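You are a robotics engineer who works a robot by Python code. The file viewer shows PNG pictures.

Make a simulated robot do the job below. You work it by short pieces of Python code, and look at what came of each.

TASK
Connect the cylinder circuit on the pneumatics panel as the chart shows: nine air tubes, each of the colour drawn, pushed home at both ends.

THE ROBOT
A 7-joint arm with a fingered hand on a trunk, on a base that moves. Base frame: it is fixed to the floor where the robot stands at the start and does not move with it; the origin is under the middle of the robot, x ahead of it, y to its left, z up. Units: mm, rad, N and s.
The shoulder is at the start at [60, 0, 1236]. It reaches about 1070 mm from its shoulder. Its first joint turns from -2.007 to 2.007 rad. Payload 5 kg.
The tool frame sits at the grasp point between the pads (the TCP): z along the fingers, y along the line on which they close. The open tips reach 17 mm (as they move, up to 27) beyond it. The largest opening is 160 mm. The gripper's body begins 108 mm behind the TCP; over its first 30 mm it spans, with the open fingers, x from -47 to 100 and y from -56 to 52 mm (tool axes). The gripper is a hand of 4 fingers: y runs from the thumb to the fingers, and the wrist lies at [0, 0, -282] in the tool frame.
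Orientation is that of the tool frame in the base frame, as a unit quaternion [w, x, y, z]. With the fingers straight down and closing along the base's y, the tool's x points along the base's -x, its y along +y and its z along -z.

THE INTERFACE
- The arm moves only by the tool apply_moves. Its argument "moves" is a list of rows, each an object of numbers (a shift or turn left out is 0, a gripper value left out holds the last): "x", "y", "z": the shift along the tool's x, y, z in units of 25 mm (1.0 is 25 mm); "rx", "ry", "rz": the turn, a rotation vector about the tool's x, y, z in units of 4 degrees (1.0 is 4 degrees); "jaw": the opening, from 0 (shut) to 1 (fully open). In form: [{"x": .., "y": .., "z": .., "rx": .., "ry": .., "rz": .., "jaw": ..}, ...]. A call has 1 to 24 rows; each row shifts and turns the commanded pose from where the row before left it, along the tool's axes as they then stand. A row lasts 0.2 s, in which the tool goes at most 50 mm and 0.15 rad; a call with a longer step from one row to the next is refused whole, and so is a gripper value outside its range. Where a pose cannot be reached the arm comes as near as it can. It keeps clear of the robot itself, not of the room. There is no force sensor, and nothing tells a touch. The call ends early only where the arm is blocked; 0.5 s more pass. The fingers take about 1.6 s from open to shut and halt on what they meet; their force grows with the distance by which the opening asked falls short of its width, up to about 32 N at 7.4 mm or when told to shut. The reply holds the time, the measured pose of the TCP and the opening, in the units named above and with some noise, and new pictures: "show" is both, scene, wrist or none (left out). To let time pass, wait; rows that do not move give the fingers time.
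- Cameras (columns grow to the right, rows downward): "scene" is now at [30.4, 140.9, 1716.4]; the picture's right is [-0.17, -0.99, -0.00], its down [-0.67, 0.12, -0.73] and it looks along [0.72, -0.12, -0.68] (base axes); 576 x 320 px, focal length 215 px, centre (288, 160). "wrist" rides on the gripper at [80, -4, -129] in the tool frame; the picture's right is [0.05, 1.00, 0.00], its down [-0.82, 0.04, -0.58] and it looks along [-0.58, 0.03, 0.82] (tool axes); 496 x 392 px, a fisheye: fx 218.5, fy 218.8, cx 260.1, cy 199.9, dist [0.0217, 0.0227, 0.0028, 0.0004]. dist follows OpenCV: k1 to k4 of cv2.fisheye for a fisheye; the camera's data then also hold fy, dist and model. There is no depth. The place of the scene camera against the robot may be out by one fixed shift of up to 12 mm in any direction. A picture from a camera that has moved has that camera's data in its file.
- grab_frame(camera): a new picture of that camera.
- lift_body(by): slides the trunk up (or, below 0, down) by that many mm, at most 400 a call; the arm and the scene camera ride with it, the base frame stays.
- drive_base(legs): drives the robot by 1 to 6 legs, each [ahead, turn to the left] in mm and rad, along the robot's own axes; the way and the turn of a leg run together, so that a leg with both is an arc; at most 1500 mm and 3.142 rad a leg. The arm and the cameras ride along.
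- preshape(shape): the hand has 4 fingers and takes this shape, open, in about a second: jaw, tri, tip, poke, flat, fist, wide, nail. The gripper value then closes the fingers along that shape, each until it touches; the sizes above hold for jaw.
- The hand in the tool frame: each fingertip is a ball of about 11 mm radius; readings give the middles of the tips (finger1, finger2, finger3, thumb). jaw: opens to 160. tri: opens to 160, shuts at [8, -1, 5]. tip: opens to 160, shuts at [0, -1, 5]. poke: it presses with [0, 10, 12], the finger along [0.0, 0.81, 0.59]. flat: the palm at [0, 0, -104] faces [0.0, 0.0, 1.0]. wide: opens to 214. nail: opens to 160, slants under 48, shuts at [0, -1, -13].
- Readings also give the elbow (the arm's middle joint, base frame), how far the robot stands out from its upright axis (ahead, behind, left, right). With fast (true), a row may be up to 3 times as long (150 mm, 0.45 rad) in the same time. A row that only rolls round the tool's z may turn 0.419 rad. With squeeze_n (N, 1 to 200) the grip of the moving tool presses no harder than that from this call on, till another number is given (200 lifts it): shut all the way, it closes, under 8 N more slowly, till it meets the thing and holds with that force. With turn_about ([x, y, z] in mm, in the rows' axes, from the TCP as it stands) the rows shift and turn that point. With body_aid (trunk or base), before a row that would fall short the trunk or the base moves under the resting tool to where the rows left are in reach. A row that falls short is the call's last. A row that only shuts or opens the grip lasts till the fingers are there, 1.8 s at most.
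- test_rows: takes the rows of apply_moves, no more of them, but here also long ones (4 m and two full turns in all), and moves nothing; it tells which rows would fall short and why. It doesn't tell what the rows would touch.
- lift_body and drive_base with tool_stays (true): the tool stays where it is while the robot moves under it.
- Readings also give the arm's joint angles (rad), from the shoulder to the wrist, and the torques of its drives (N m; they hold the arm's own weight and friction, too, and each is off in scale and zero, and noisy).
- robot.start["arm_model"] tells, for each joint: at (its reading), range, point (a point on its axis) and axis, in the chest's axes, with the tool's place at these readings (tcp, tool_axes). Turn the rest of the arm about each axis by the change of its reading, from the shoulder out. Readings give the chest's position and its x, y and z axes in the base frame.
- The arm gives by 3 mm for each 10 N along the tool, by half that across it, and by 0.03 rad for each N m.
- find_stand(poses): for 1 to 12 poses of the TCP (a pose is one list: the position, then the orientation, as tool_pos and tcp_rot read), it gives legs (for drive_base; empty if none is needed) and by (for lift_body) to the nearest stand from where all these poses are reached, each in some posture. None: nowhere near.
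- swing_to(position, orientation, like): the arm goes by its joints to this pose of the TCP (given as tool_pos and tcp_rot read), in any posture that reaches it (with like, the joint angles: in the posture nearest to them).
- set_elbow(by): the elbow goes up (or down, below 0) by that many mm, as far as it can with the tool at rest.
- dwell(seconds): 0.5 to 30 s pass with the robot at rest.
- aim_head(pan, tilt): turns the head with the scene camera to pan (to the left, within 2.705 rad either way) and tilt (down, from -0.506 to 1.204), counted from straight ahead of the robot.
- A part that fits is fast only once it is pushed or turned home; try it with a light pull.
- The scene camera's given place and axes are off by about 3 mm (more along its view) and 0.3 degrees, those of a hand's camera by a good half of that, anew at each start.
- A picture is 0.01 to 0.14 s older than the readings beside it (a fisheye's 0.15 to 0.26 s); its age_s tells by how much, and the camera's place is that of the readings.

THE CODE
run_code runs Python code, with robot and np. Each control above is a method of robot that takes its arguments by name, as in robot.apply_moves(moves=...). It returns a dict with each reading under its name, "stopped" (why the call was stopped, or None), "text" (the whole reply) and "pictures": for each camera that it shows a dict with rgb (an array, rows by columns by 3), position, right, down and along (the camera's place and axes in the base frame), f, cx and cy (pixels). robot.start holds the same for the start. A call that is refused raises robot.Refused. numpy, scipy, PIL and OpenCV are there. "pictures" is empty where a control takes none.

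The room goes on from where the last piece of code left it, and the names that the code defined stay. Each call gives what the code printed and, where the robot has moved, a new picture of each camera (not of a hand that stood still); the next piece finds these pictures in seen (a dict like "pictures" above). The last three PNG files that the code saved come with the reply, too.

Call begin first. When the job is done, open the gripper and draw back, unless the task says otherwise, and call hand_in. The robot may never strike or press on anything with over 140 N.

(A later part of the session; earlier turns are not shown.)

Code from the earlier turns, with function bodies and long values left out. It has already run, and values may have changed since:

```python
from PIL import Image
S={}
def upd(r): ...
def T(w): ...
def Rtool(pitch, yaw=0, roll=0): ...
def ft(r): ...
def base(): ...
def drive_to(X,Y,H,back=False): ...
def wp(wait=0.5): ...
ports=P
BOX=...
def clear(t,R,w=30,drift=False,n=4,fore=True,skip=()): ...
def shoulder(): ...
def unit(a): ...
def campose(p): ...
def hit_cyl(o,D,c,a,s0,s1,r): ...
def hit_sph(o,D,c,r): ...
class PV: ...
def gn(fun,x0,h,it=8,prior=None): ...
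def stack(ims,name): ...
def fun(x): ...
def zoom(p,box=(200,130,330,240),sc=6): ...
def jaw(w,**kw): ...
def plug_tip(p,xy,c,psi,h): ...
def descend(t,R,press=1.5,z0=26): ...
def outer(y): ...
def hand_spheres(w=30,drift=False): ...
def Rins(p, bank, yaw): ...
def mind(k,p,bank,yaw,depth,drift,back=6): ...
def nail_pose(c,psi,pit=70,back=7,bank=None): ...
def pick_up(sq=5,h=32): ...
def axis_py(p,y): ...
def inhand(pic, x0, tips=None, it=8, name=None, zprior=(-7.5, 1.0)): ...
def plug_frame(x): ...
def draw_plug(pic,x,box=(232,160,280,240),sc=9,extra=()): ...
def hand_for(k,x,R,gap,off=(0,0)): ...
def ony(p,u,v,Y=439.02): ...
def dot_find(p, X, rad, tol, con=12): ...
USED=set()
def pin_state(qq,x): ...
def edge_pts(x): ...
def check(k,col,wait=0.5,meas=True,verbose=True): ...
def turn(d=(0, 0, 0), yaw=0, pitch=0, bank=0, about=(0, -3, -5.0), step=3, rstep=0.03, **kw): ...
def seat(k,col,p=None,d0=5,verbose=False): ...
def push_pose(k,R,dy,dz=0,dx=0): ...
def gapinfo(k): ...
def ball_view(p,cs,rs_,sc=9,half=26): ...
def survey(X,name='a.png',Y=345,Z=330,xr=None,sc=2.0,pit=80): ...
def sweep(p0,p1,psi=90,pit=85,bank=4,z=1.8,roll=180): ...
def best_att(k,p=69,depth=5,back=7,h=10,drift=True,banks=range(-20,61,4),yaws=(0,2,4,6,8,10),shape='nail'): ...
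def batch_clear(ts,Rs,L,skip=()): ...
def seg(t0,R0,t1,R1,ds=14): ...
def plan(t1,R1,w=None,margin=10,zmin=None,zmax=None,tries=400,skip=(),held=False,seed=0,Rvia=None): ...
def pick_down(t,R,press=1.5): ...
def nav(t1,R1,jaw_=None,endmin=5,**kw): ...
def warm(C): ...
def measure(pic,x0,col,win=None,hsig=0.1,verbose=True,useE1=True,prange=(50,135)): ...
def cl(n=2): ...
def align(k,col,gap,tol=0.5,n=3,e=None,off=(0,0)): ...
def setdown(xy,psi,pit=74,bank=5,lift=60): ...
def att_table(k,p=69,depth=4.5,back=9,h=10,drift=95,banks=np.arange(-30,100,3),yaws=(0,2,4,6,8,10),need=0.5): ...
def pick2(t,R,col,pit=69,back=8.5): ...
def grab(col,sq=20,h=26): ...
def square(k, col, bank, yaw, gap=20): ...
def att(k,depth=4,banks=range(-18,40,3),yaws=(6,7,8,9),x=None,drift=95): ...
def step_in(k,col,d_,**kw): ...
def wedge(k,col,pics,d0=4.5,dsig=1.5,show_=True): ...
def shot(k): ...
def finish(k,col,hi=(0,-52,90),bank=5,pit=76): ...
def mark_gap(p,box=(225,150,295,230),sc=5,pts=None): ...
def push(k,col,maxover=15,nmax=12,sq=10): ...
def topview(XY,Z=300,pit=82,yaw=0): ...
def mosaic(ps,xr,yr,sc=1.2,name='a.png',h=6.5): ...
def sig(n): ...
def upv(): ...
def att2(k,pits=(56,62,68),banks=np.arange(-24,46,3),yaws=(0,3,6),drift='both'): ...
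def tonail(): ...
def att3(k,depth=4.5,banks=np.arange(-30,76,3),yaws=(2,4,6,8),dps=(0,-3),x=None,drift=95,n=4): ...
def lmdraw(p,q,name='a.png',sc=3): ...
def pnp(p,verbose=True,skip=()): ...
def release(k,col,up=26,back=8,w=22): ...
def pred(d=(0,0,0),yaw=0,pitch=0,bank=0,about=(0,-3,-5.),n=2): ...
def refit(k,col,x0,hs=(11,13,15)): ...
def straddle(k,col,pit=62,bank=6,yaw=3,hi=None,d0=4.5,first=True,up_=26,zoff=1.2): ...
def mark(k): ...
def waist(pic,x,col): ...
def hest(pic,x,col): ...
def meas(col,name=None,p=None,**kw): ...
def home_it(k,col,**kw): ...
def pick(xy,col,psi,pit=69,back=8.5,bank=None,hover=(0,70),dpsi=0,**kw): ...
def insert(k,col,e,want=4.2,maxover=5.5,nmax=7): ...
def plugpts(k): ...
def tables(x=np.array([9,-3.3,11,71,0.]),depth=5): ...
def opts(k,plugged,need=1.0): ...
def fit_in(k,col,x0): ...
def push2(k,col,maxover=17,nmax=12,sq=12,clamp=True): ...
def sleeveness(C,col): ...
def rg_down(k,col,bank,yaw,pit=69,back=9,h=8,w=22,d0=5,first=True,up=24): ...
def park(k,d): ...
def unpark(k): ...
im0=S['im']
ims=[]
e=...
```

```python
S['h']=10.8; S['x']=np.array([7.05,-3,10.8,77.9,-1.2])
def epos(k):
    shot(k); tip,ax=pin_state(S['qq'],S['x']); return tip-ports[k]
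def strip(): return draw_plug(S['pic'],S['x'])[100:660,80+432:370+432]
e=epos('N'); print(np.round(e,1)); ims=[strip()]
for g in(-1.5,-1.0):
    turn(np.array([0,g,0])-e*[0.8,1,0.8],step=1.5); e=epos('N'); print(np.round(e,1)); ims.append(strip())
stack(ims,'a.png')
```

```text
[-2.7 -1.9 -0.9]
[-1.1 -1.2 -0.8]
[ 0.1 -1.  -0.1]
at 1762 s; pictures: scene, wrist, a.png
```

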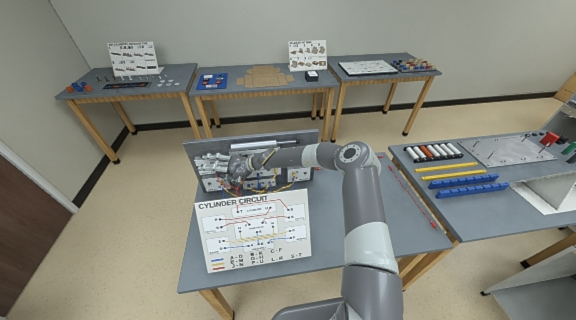

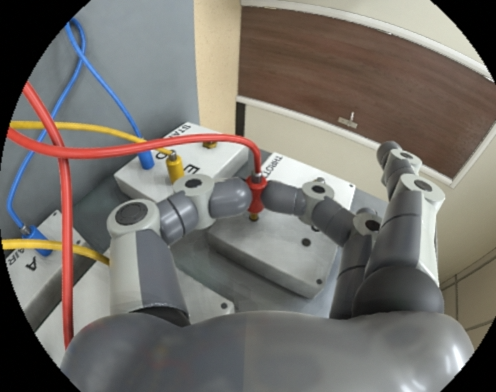

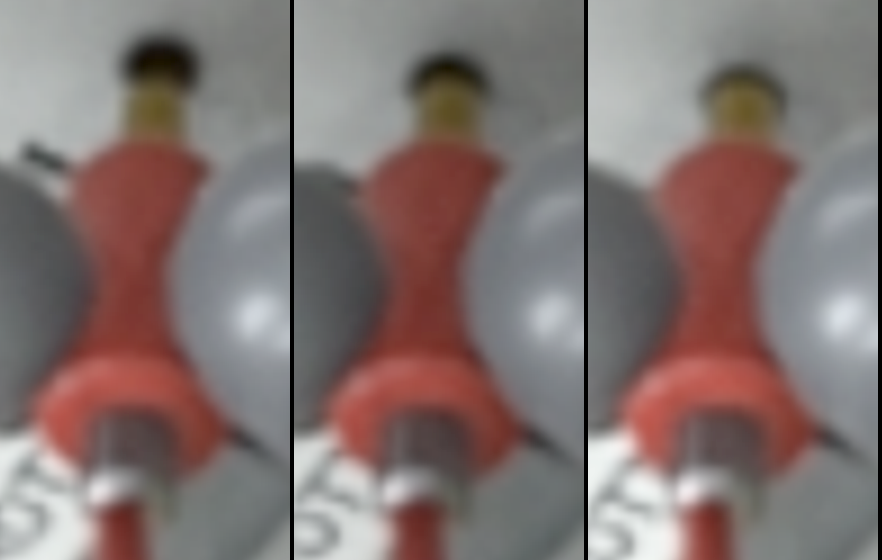

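```python
u=upv(); S['j0']=np.array(S['r']['joint torques']); S['ycmd']=e[1]; ims=[]
def adv(k,a,lat=np.zeros(3),**kw):
    turn(np.array(lat,float)+[0,a,0],step=1.5,**kw); S['ycmd']+=a; e=epos(k); S['over']=S['ycmd']-e[1]; dj=np.array(S['r']['joint torques'])-S['j0']
    print(np.round(e,1),'ov',round(S['over'],1),'j6',round(dj[5],1),'w',S['r']['width'],cl(1)[0]); ims.append(strip()); return e
e=adv('N',2,-0.4*u); e=adv('N',2,-0.5*e*[1,0,1]); e=adv('N',2,-0.5*e*[1,0,1]); stack(ims,'a.png')
```

```text
[-0.7  1.1 -0.3] ov -0.1 j6 -0.1 w 3.7 (5.7, 'th', 'ferH')
[-0.7  2.4  0.2] ov 0.6 j6 -0.1 w 3.7 (5.3, 'th', 'ferH')
[-0.4  3.9 -0.3] ov 1.1 j6 -0.6 w 3.7 (4.5, 'th', 'ferH')
at 1765 s; pictures: scene, wrist, a.png
```

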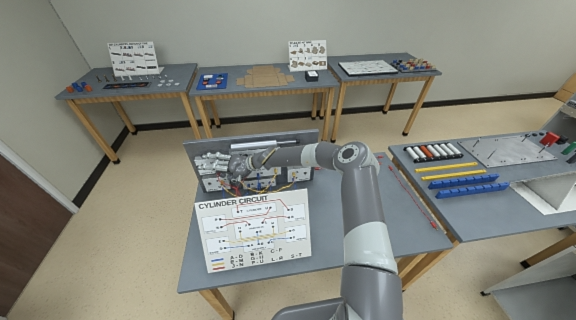

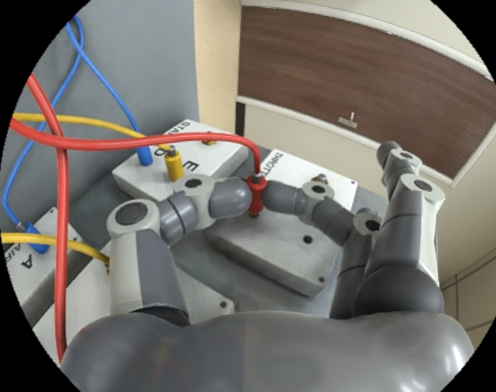

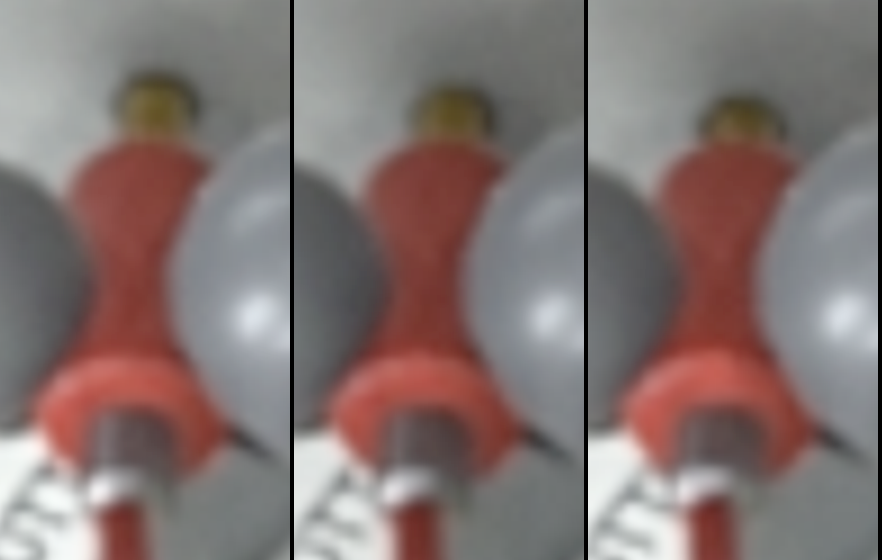

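```python
ims=[]
for i in range(3):
    e=adv('N',2,-0.4*e*[1,0,1])
    if S['over']>3.8 or e[1]>7.3 or cl(1)[0][0]<1.5: break
stack(ims,'a.png')
```

```text
[-0.1  5.1 -0.1] ov 1.9 j6 -1.0 w 3.6 (3.8, 'f3', 'cyl')
[-0.2  7.6 -0.2] ov 1.4 j6 -0.8 w 3.5 (1.5, 'f3', 'cyl')
at 1768 s; pictures: scene, wrist, a.png
```

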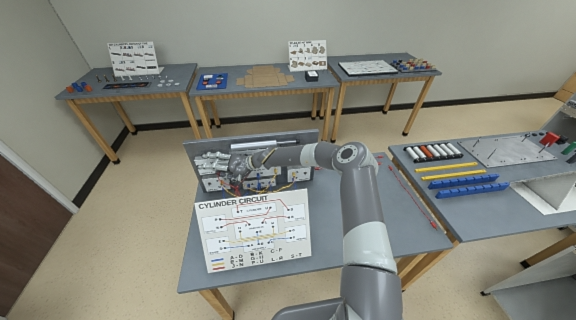

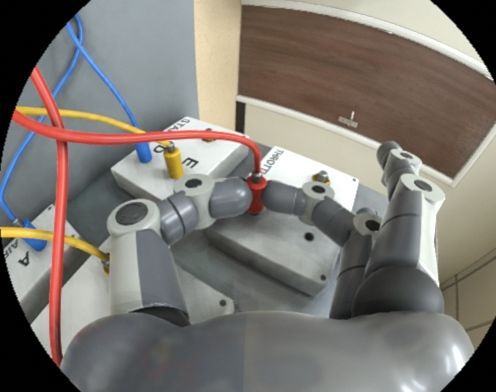

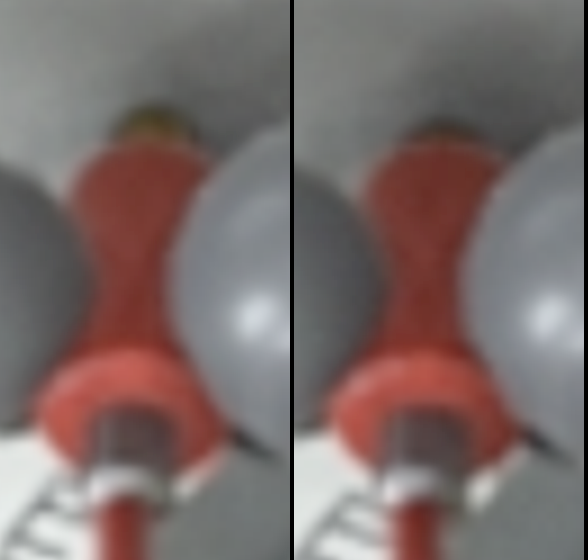

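```python
cp,cR=campose(S['qq']); u=upv()
def chk_rel(w,moves):
    cp,cR=campose(S['qq'])
    for d in moves: print(np.round(d),clear(cp+d,cR,w,False,n=3,fore=False))
chk_rel(15,[np.array([0,-1.5,0])]+[np.array([0,-1.5,0])+s*(u*26+[0,-8,0]) for s in(0.3,0.6,1)]+[np.array([0,-1.5,0])+s*(np.array([8,-14,22.])) for s in(0.3,0.6,1)])
```

```text
[ 0. -2.  0.] [(2.3, 'th', 'ferH'), (2.3, 'th', 'plugH'), (3.8, 'f3', 'cyl')]
[ 7. -4.  4.] [(-2.9, 'th', 'ferH'), (-1.0, 'th', 'plugH'), (6.2, 'f3', 'cyl')]
[14. -7.  7.] [(-4.7, 'th', 'ferH'), (-1.3, 'th', 'plugH'), (8.7, 'f3', 'cyl')]
[ 23. -10.  12.] [(-0.5, 'th', 'ferH'), (3.0, 'th', 'plugH'), (12.1, 'f3', 'cyl')]
[ 2. -6.  7.] [(2.8, 'th', 'ferH'), (4.1, 'th', 'plugH'), (7.8, 'f3', 'cyl')]
[  5. -10.  13.] [(6.1, 'th', 'ferH'), (8.1, 'th', 'plugH'), (12.0, 'f3', 'cyl')]
[  8. -16.  22.] [(13.3, 'th', 'ferH'), (15.7, 'th', 'plugH'), (18.6, 'palm', 'cyl')]
at 1768 s; pictures: none, as the robot has not moved
```

```python
chk_rel(16,[np.array(v,float) for v in([0,-1.2,0],[2,-4,3],[4,-6,6.5],[7,-10,13],[11,-16,22])])
```

```text
[ 0. -1.  0.] [(2.0, 'th', 'plugH'), (2.2, 'th', 'ferH'), (3.5, 'f3', 'cyl')]
[ 2. -4.  3.] [(1.3, 'th', 'ferH'), (2.3, 'th', 'plugH'), (6.1, 'f3', 'cyl')]
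[ 4. -6.  6.] [(1.3, 'th', 'ferH'), (3.0, 'th', 'plugH'), (8.1, 'f3', 'cyl')]
[  7. -10.  13.] [(4.5, 'th', 'ferH'), (6.8, 'th', 'plugH'), (12.1, 'f3', 'cyl')]
[ 11. -16.  22.] [(12.4, 'th', 'ferH'), (15.0, 'th', 'plugH'), (19.0, 'f3', 'cylb')]
at 1768 s; pictures: none, as the robot has not moved
```

```python
turn([0,-1.2,0],step=2); jaw(16); S['drift']=False; robot.dwell(seconds=0.5)
turn([4,-5,6],step=3); turn([7,-10,16],step=5); s=shot('N'); z,m=wedge('N','r',[s],d0=7,dsig=3); S['z']=z; stack(S['wim'],'a.png'); att2('N',pits=(62,))
```

```text
wedge N d,dx,dz [-2.   7.3  2.9] misfit 0.58
N pit 62 yaw 0 [(45, -2.1), (-9, -2.6), (-6, -2.7), (-12, -2.7), (-3, -3.0)]
N pit 62 yaw 3 [(45, 2.0), (-9, 1.8), (-6, 1.7), (-12, 1.7), (-3, 1.5)]
N pit 62 yaw 6 [(45, 6.5), (-9, 6.5), (-6, 6.5), (-12, 6.4), (-3, 6.3)]
at 1773 s; pictures: scene, wrist, a.png
```

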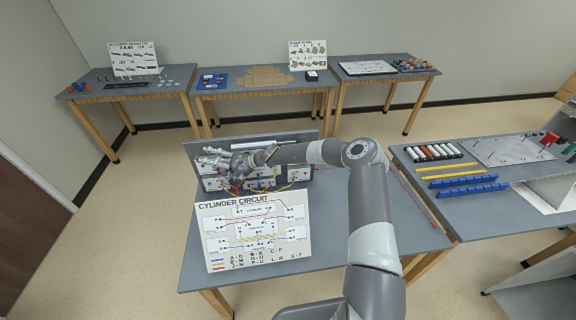

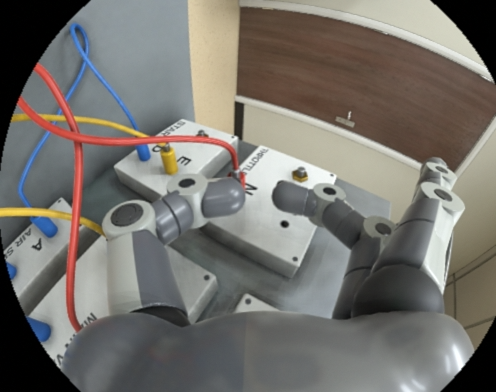

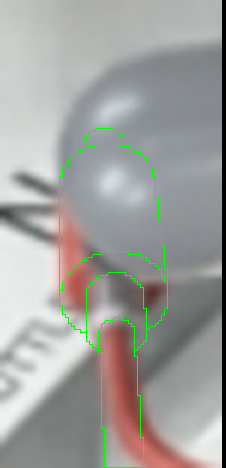

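```python
turn([12,-14,22],step=8); nav(ports['N']+[5,-55,75],Rins(72,10,3),step=12,rstep=0.07); s=shot('N'); z,m=wedge('N','r',[s],d0=7,dsig=3); S['z']=z; stack(S['wim'],'a.png')
```

```text
wedge N d,dx,dz [ 9.2  3.  -4.5] misfit 0.03
at 1778 s; pictures: scene, wrist, a.png
```

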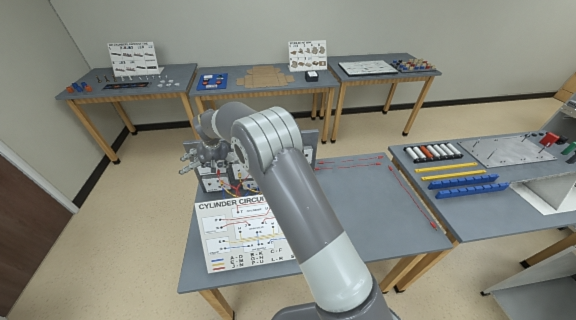

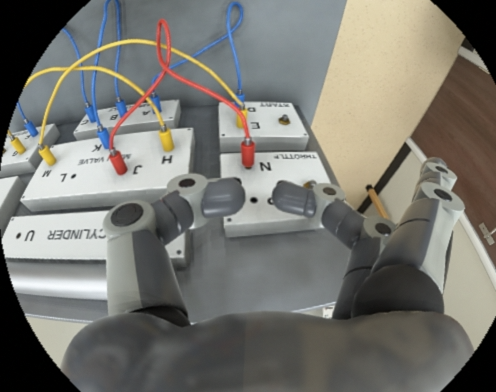

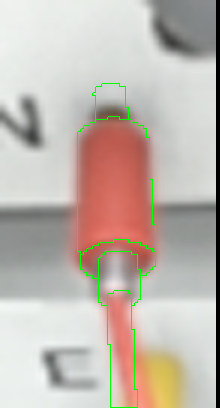

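```python
ims=straddle('N','r',pit=63,bank=-4,yaw=6,d0=8.5); stack(ims,'a.png')
```

```text
wedge N d,dx,dz [ 8.6  3.1 -2.8] misfit 0.03
wedge N d,dx,dz [ 8.7  2.9 -1.7] misfit 0.04
wedge N d,dx,dz [ 8.7  2.9 -1.9] misfit 0.04
gap [  3.3 -41.4  -1. ] want [  3.6 -41.4  -1.2] [(25.6, 'thtip', 'thrL'), (31.0, 'f2tip', 'thrL')]
at 1788 s; pictures: scene, wrist, a.png
```

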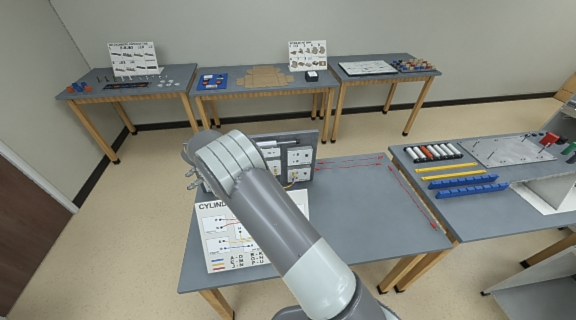

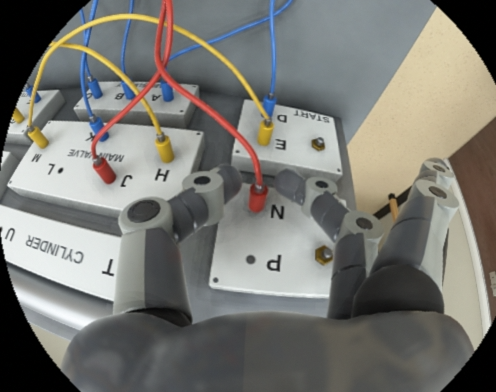

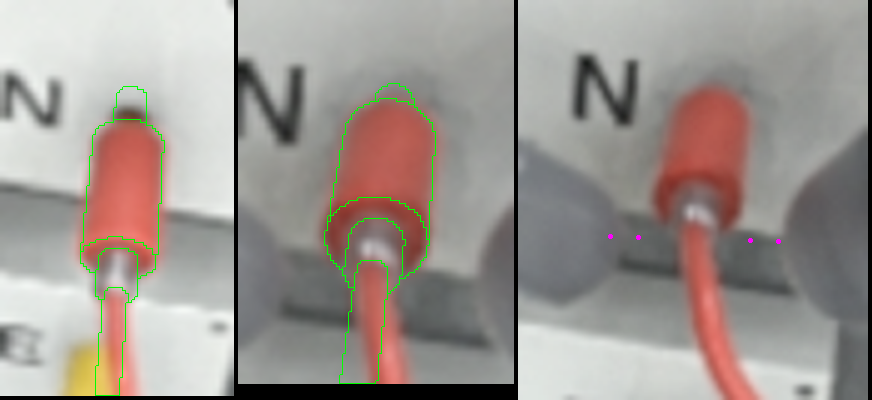

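```python
home=home_it('N','r',bank=3)
```

```text
clamp w 3.2 [  3.2 -41.7  -0.9]
(2.3,-41.1,-0.9) ov3 w3.7 j-1.3 | (0.5,-40.2,0.2) ov5 w3.5 j-2.4 | (0.5,-38.5,-0.6) ov6 w3.5 j-3.0 | (0.2,-34.0,-0.5) ov5 w3.6 j-2.9 | (0.1,-33.7,-0.4) ov7 w3.6 j-4.0 | (-0.3,-33.4,-0.5) ov10 w4.1 j-5.1 (6.6, 'f3', 'thrL')
home
wedge N d,dx,dz [14.2  1.2 -0.7] misfit 0.02
seat N depth 13.8 [13.5 14.5 13.6] view 55
['A', 'B', 'C', 'D', 'E', 'F', 'G', 'H', 'J', 'K', 'M', 'N']
at 1805 s; pictures: scene, wrist, b.png
```

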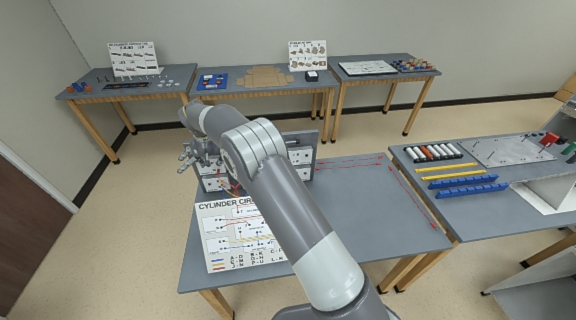

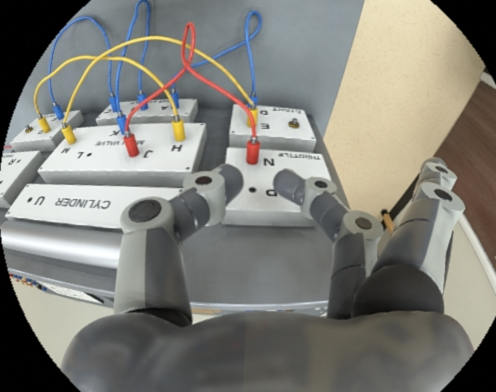

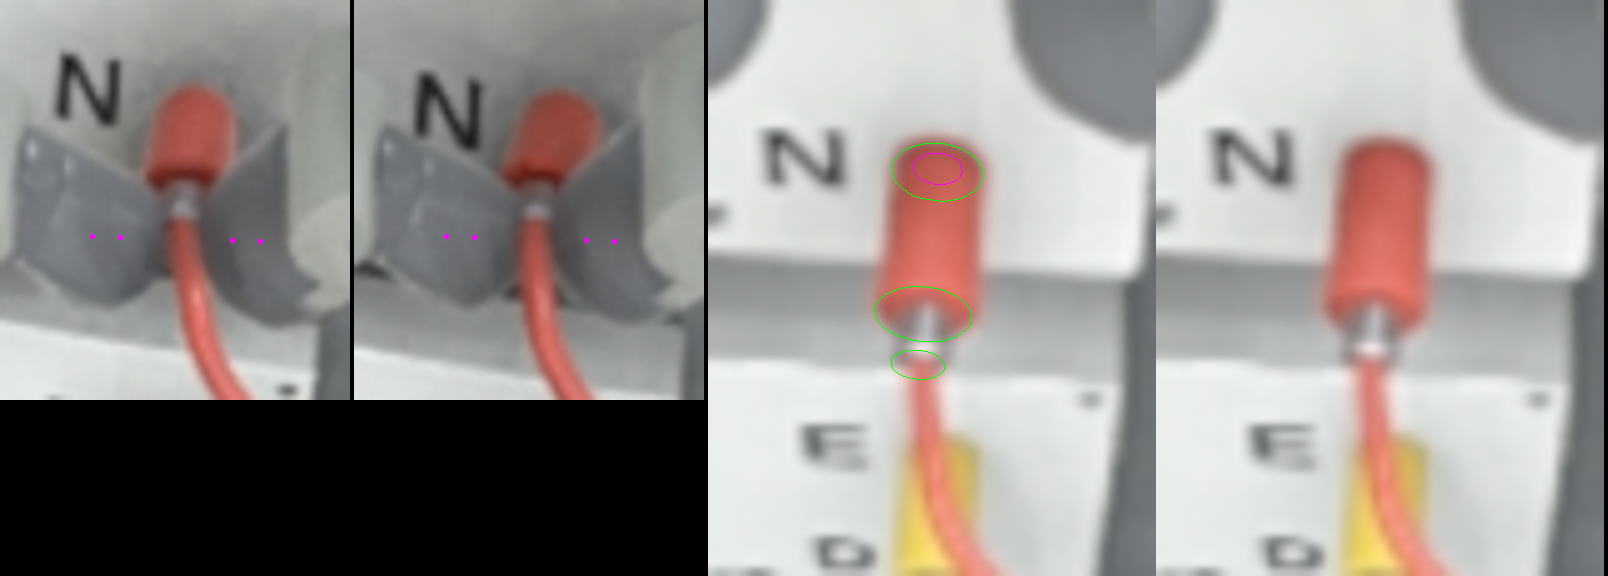

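```python
B=set(USED)
def o(k,extra): print(f'{k} with {extra}:',opts(k,B|set(extra)))
print('--- plan: LR, PU(park S), ST'); o('R',''); o('L','R'); o('S','LR'); o('U','LRS'); o('S','LRU'); o('P','LRU'); o('S','LRUP'); o('T','LRUPS')
print('--- alt: PU(park R), LR, ST'); o('U','R'); o('R','U'); o('P','U'); o('R','UP'); o('L','UPR')
print('--- alt: ST earlier'); o('S',''); o('T','S'); o('R','ST'); o('U','STR'); o('R','STU'); o('P','STU'); o('L','STUPR')
print('--- LR later'); o('S','UP'); o('T','UPS'); o('R','UPST'); o('L','UPSTR')
```

```text
--- plan: LR, PU(park S), ST
R with : y4:57..57 y6:54..60 y8:15..21,51..66 y10:-15..90
L with R: y8:21..24 y10:-15..27
S with LR: y8:-12..-6,75..78 y10:-45..24,45..78
U with LRS: y2:48..69 y4:45..45,57..60,69..69 y8:-27..-24,90..90 y10:-45..39,90..90
S with LRU: y8:75..78 y10:45..78
P with LRU: y2:21..81 y4:21..81 y6:21..78 y8:-9..3,18..78 y10:-45..78
S with LRUP: y8:75..78 y10:45..78
T with LRUPS: y2:6..72 y4:6..72 y6:3..69 y8:3..69 y10:-6..66
--- alt: PU(park R), LR, ST
U with R: y2:48..90 y4:45..90 y6:45..90 y8:-27..-24,42..90 y10:-45..90
R with U: y4:57..57 y6:54..60 y8:51..66 y10:-12..-12,36..90
P with U: y2:21..81 y4:21..81 y6:21..78 y8:-9..3,18..78 y10:-45..78
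R with UP: y4:57..57 y6:54..60 y8:51..66 y10:-12..-12,36..90
L with UPR: y8:21..24 y10:15..27
--- alt: ST earlier
S with : y8:-12..-6,75..90 y10:-45..24,45..90
T with S: y2:6..87 y4:6..84 y6:3..81 y8:3..81 y10:-39..78
R with ST: y8:15..21 y10:-15..42,90..90
U with STR: y2:48..69 y4:45..45,57..60,69..69 y8:-27..-24,90..90 y10:-45..39,90..90
R with STU: y10:-12..-12,36..42,90..90
P with STU: y2:21..39,63..78 y4:24..30,36..36,60..78 y6:60..78 y8:-9..3,60..78 y10:-45..6,57..78
L with STUPR: y8:21..24 y10:15..27
--- LR later
S with UP: y8:75..90 y10:45..90
T with UPS: y2:6..72 y4:6..72 y6:3..69 y8:3..69 y10:-6..66
R with UPST: y10:-12..-12,36..42,90..90
L with UPSTR: y8:21..24 y10:15..27
at 1805 s; pictures: none, as the robot has not moved
```

```python
print(S['r']['stands out'],S['r']['robot x, y, heading'],S['r']['trunk travel left (down, up)'])
nav([480,330,330],Rtool(78,0,180),step=25); tonail(); nav([640,200,400],Rtool(80,-20,180)); print(S['r']['joint angles'])
```

```text
[766.0, 302.0, 504.0, 345.0] [1322.7, -581.2, 1.812] [-845.0, 145.0]
[0.04, 0.11, -0.211, 1.923, -0.283, 1.093, -1.777]
at 1814 s; pictures: scene, wrist
```

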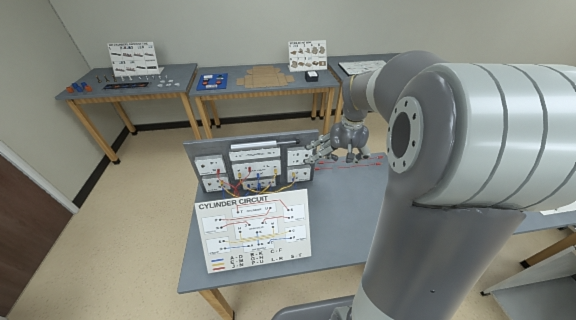

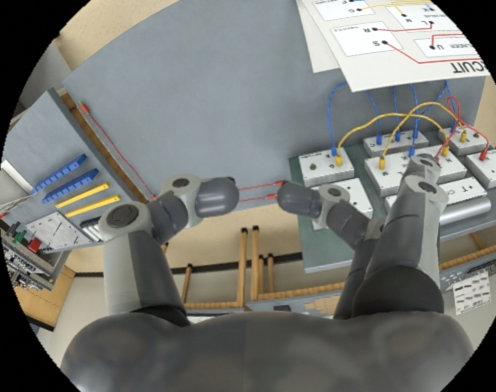

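```python
h0=S['r']['head pan, tilt']; print(h0,base()); ims=[]
for pan in(-1.3,-2.6,2.6):
    r=robot.aim_head(pan=pan,tilt=0.9); ims.append(r['pictures']['scene']['rgb'])
upd(robot.aim_head(pan=h0[0],tilt=h0[1])); Image.fromarray(np.hstack(ims)).save('a.png')
```

```text
[-0.15, 0.75] (np.float64(518.0653508989421), np.float64(-346.9103950560663), np.float64(1.562417916964811))
at 1825 s; pictures: scene, wrist, a.png
```

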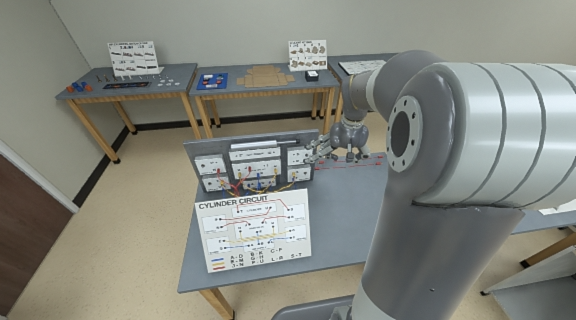

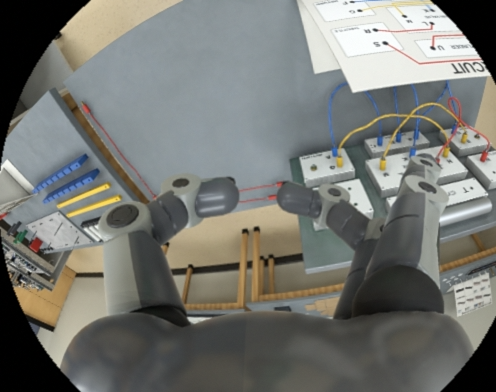

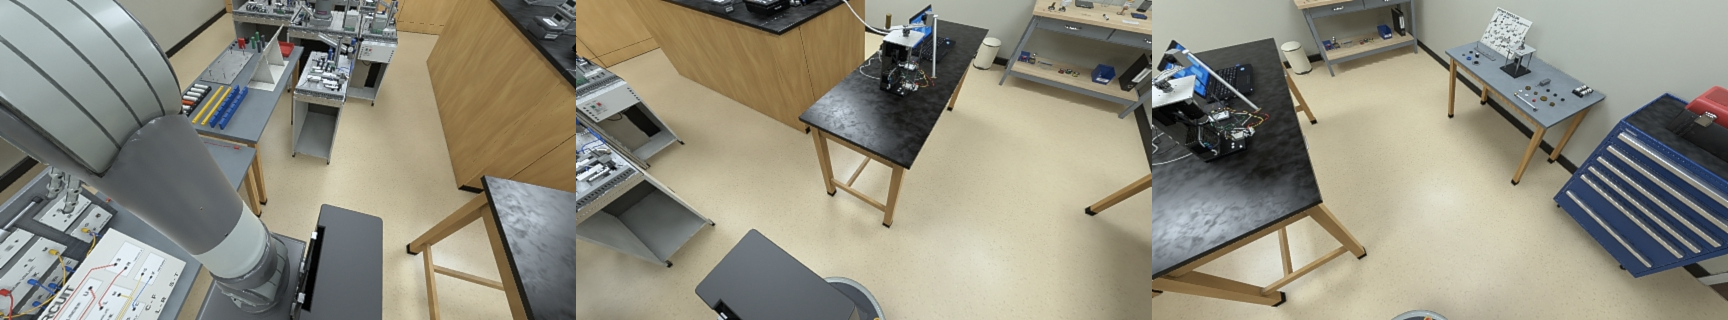

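```python
r=drive_to(800,-225,np.pi/2); print(r['stopped'],T(S['p']),shoulder())
p=topview((960,430),230,pit=75,yaw=-20); mosaic([p],(620,1250),(300,660),sc=1.8); print(S['r']['joint angles'])
```

```text
base [ 798.54 -220.26    1.6 ]
None [905.877 325.949 398.2  ] [ 796.806 -162.295  435.494]
[0.15, 0.546, -0.168, 1.799, -0.047, 0.632, -1.731]
at 1836 s; pictures: scene, wrist, a.png
```

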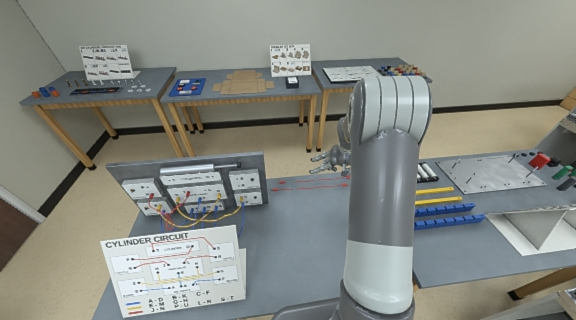

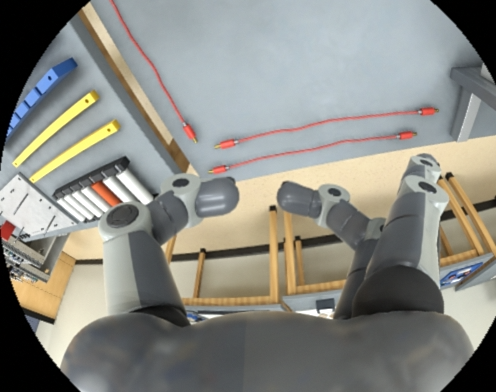

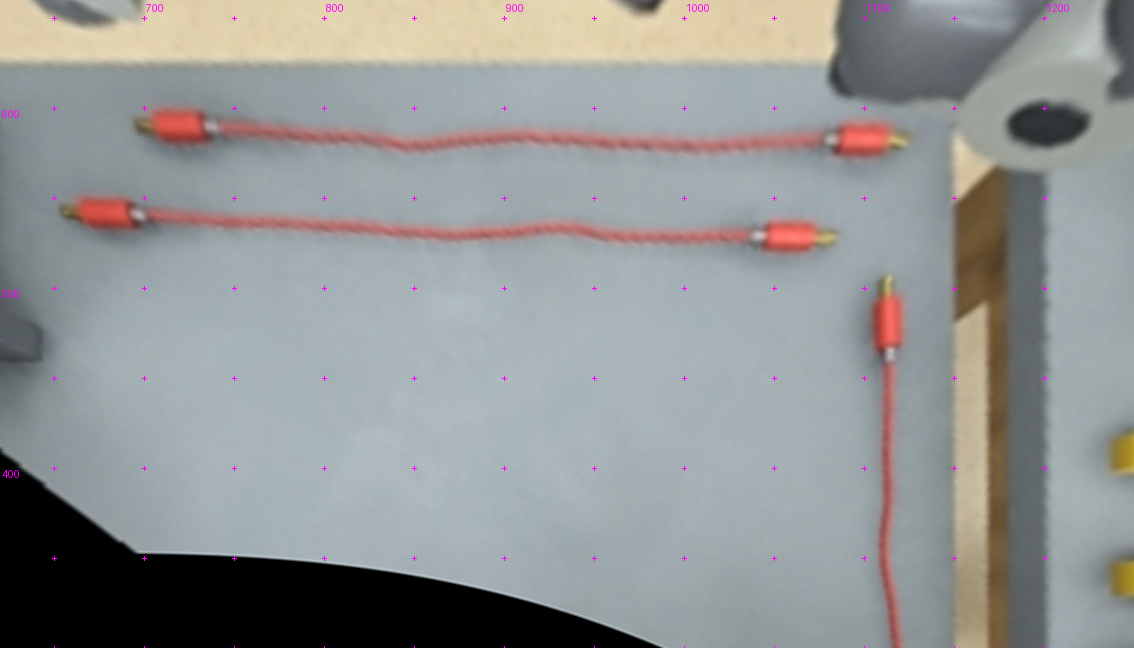

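```python
pick((1059,529),'r',0,pit=67,back=9.5); Image.fromarray(S['im']).save('b.png'); print(S['r']['joint angles'])
```

```text
plug [1060.6  530.2] -1.8 30.4 14.1
clear [(100.9, 'f3', 'next'), (126.8, 'f2', 'next')]
down [-0.3  0.5  0.8] [ 0.5 -1.9  0.3] [-3.19, -31.31, -8.34, -7.47, 0.14, -0.66, -0.04]
plug in hand [ 6.5 -2.3  9.  66.6  0.1] res [ 0.4 -1.3 -1.7  1.6] w 7.0 22.3
plug in hand [ 9.4 -1.9  9.  66.6  0. ] res [ 0.3 -1.  -1.   1. ] w 6.8 21.7
[-0.105, 1.396, -0.681, 1.072, 0.211, 0.805, -0.468]
at 1846 s; pictures: scene, wrist, a.png, b.png
```

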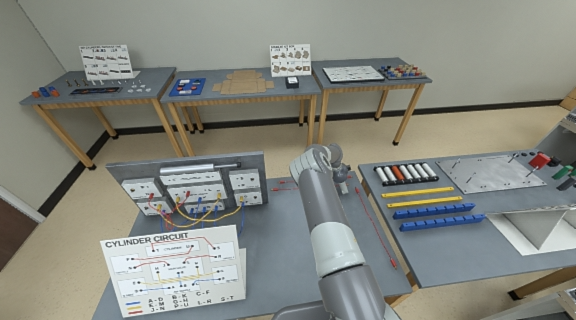

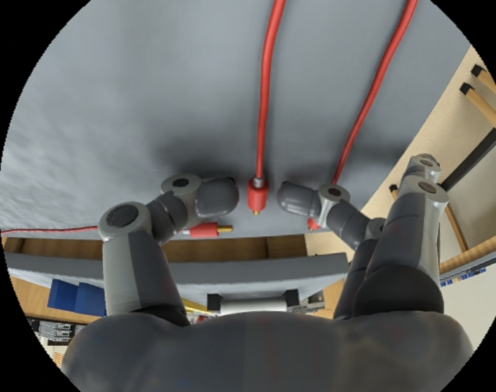

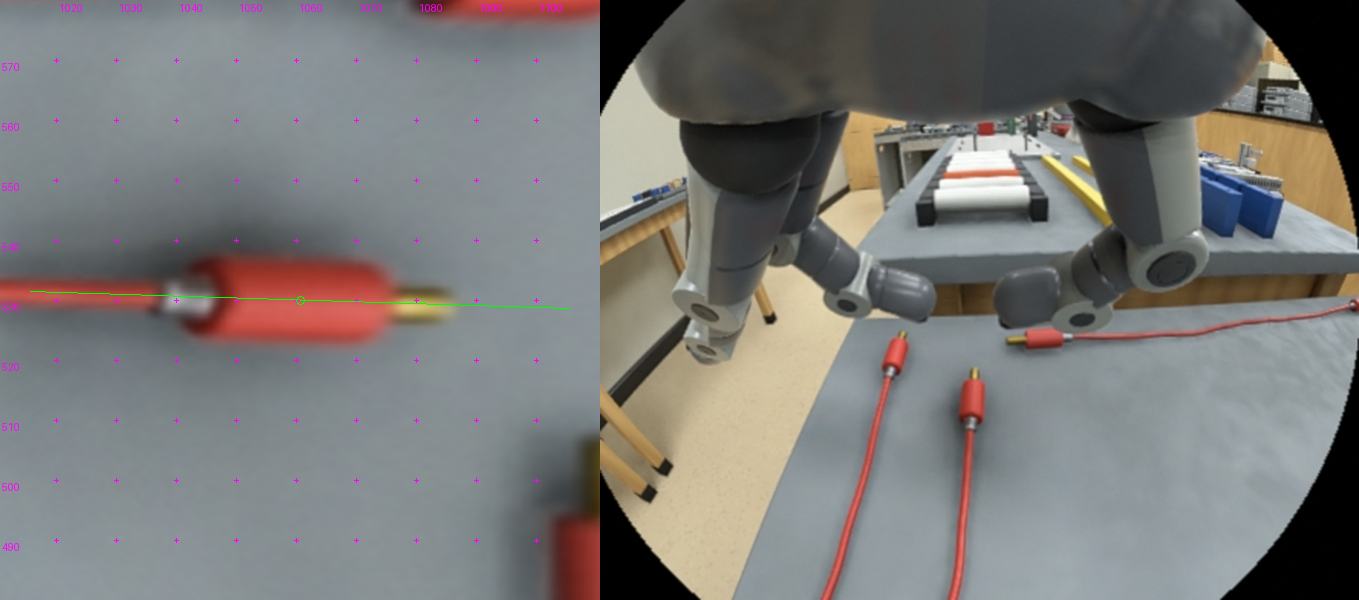

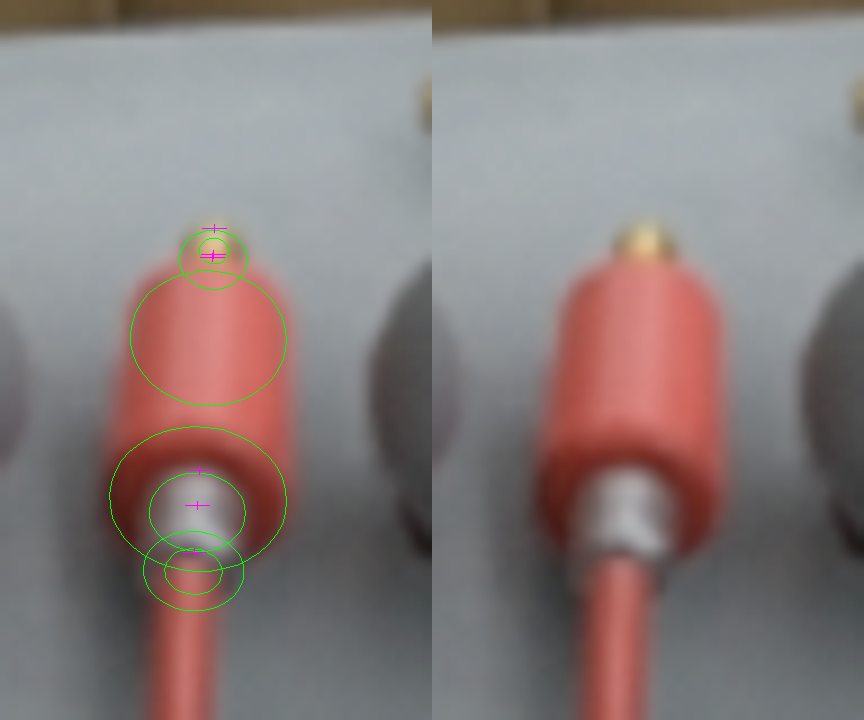

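```python
im=grab('r',sq=24,h=36); im=meas('r',prange=(58,85)); Image.fromarray(im).save('a.png'); print(BOX['next'])
```

```text
(1848.0, 7.4, [[30, 114, -6], [0, 12, -12], [-30, 113, -5], [0, -18, -14]])
(1850.5, 6.6, [[29, 110, -4], [0, 12, -12], [-30, 115, -8], [0, -18, -14]])
(1852.3, 5.4, [[30, 94, 5], [0, 12, -12], [-30, 102, 2], [0, -18, -14]])
plug in hand [10.3 -3.3 10.  90.7 -0.1] res [ 0.2 -3.   1.8 -0.7] w 11.9 17.5
waist 10.1 h 6.4 width 5.4
plug in hand [2.105e+07 1.187e+09 6.400e+00 1.233e+03 0.000e+00] res [129.1  -0.1  -7.9  -0.2] w 11.9 4.6
(1190, 2400, 0, 630, 0, 60)
at 1853 s; pictures: scene, wrist, a.png
```

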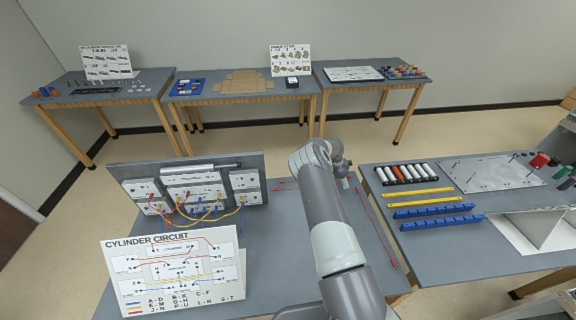

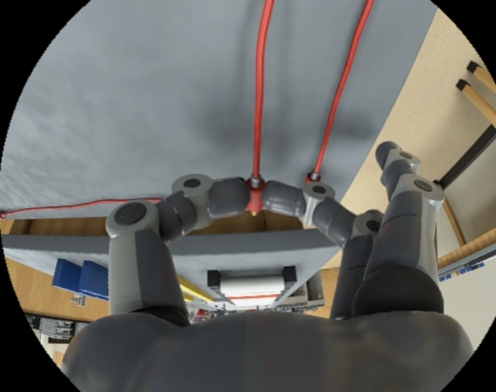

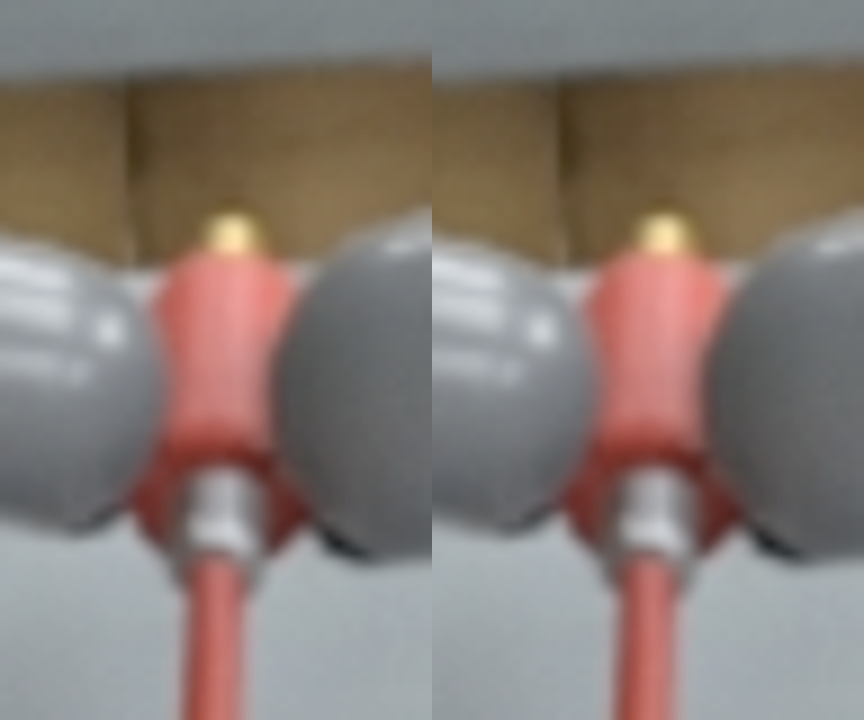

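```python
S['x']=np.array([9.5,-3,9.5,67,0.]); S['h']=9.5
nav([1060,470,110],Rtool(67,-90,180),step=15,held=True)
nav([1050,300,160],Rtool(67,-85,180),step=15,held=True)
upd(robot.drive_base(legs=[[-115,0]])); print(base(),T(S['p']))
nav([1030,120,170],Rtool(67,-75,180),step=15,held=True); p=wp(); print(ft(S['r']),S['r']['joint angles'])
im=meas('r',prange=(58,85)); Image.fromarray(im).save('a.png')
```

```text
(np.float64(799.7768220492592), np.float64(-335.6437619154984), np.float64(1.5934179169648108)) [1053.631  183.747  160.6  ]
(1861.2, 5.3, [[30, 94, 5], [0, 12, -11], [-31, 97, 4], [0, -18, -14]]) [-0.34, 0.56, -0.761, 2.306, 0.112, 0.229, -0.756]
waist 7.9 h 9.5 width 5.3
plug in hand [ 9.3 -3.2  9.5 69.3 -0.5] res [ 0.4 -1.2 -0.8  0.9] w 6.6 20.9
at 1862 s; pictures: scene, wrist, a.png
```

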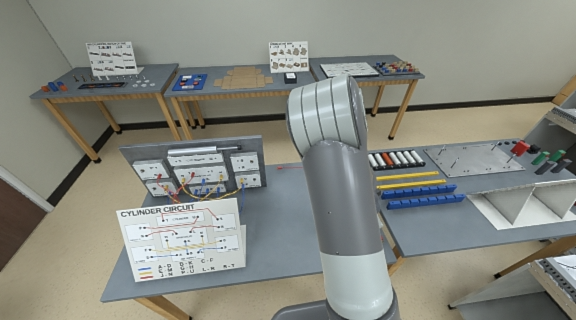

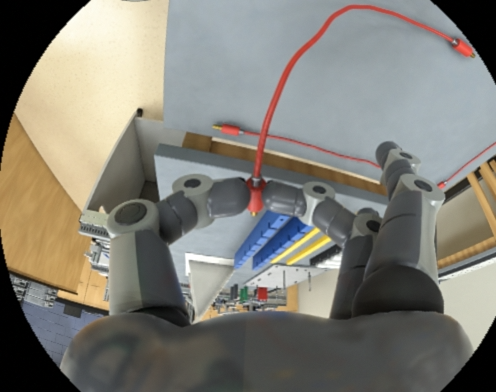

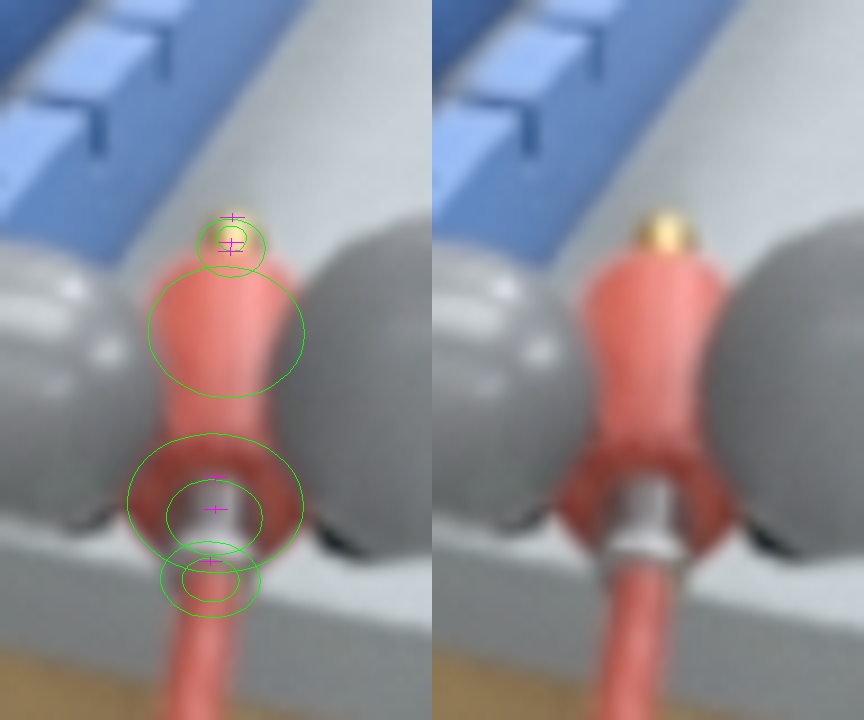

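```python
mosaic([p],(650,1150),(50,500),sc=1.2,name='b.png')
nav([930,170,270],Rtool(64,-50,180),step=15,rstep=0.08,held=True); p1=wp()
nav([760,260,280],Rtool(64,-15,180),step=15,rstep=0.08,held=True); p2=wp()
Image.fromarray(np.hstack([p1['rgb'][::-1,::-1],p2['rgb'][::-1,::-1]])).resize((1488,588)).save('a.png'); print(ft(S['r']),S['r']['joint angles'])
```

```text
(1868.4, 5.0, [[30, 94, 5], [0, 12, -11], [-30, 96, 5], [0, -18, -14]]) [-0.7, 0.302, -0.616, 2.166, -0.12, 0.36, -1.21]
at 1868 s; pictures: scene, wrist, b.png, a.png
```

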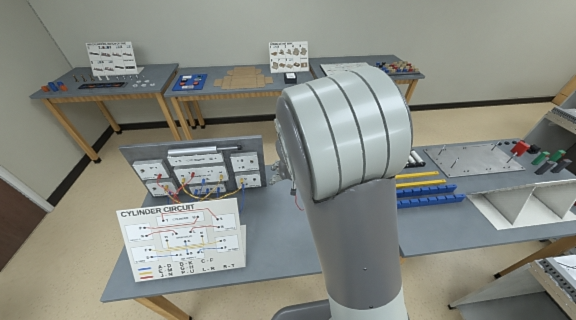

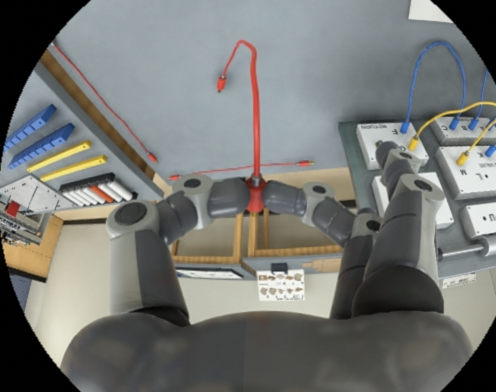

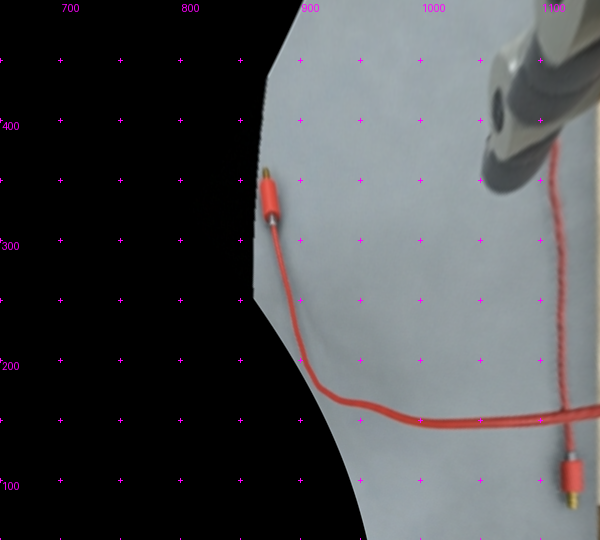

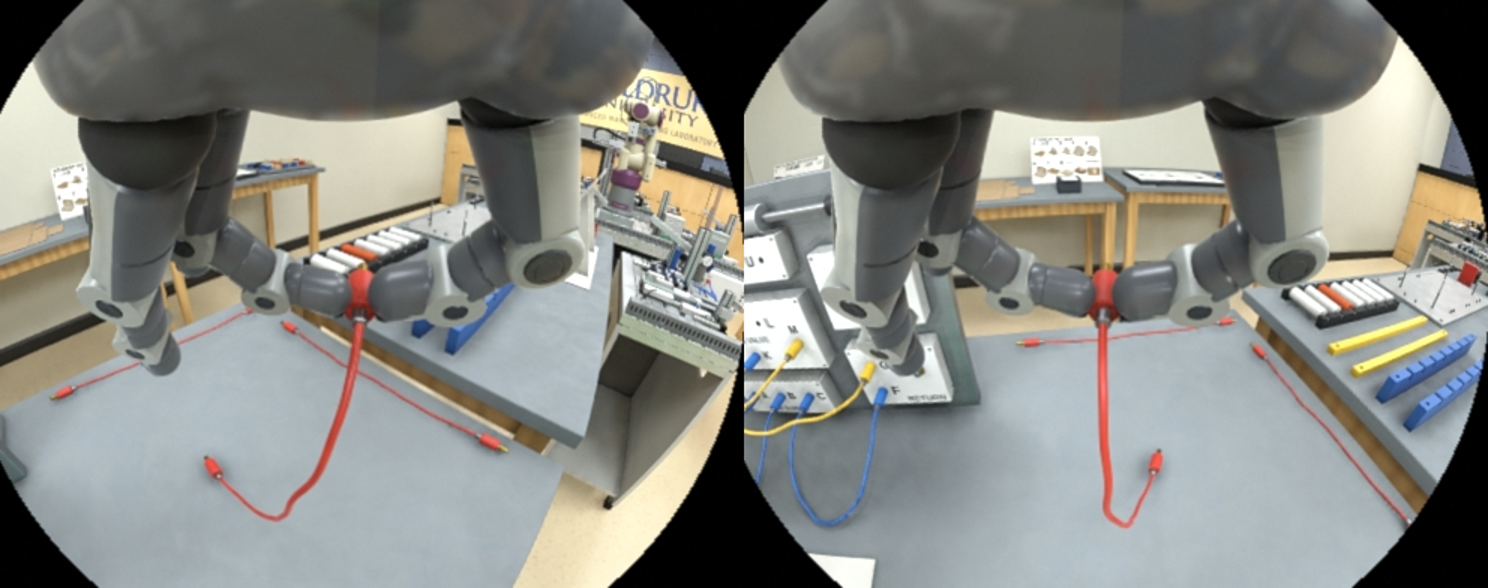

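```python
nav([620,345,245],Rins(68,25,0),step=15,rstep=0.08,held=True)
nav([545,365,215],Rins(69,52,3),step=12,rstep=0.08,held=True)
im=meas('r',prange=(58,85)); Image.fromarray(im).save('a.png'); print(S['r']['joint angles'])
att3('R',depth=6.5,banks=np.arange(48,70,2),yaws=(2,4,6),dps=(0,))
```

```text
waist 7.1 h 10.6 width 4.3
plug in hand [ 7.9 -2.8 10.6 72.4 -1.2] res [ 0.3 -3.   0.1  0.1] w 6.0 19.4
[0.583, 1.016, 0.848, 1.799, 0.866, 0.325, -2.564]
R dp 0 yaw 2 [(54, -1.4), (56, -1.8), (58, -2.6), (60, -3.2)] [(-1.4, 'f3', 'cyl'), (-0.9, 'f3', 'cylb')]
R dp 0 yaw 4 [(56, 0.3), (58, -0.4), (60, -0.9), (54, -1.2)] [(0.3, 'f3', 'cylb'), (1.6, 'f3', 'cyl')]
R dp 0 yaw 6 [(56, 2.5), (58, 2.2), (60, 1.2), (62, 0.3)] [(2.5, 'f3', 'cyl'), (2.8, 'f3', 'cylb')]
at 1874 s; pictures: scene, wrist, a.png
```

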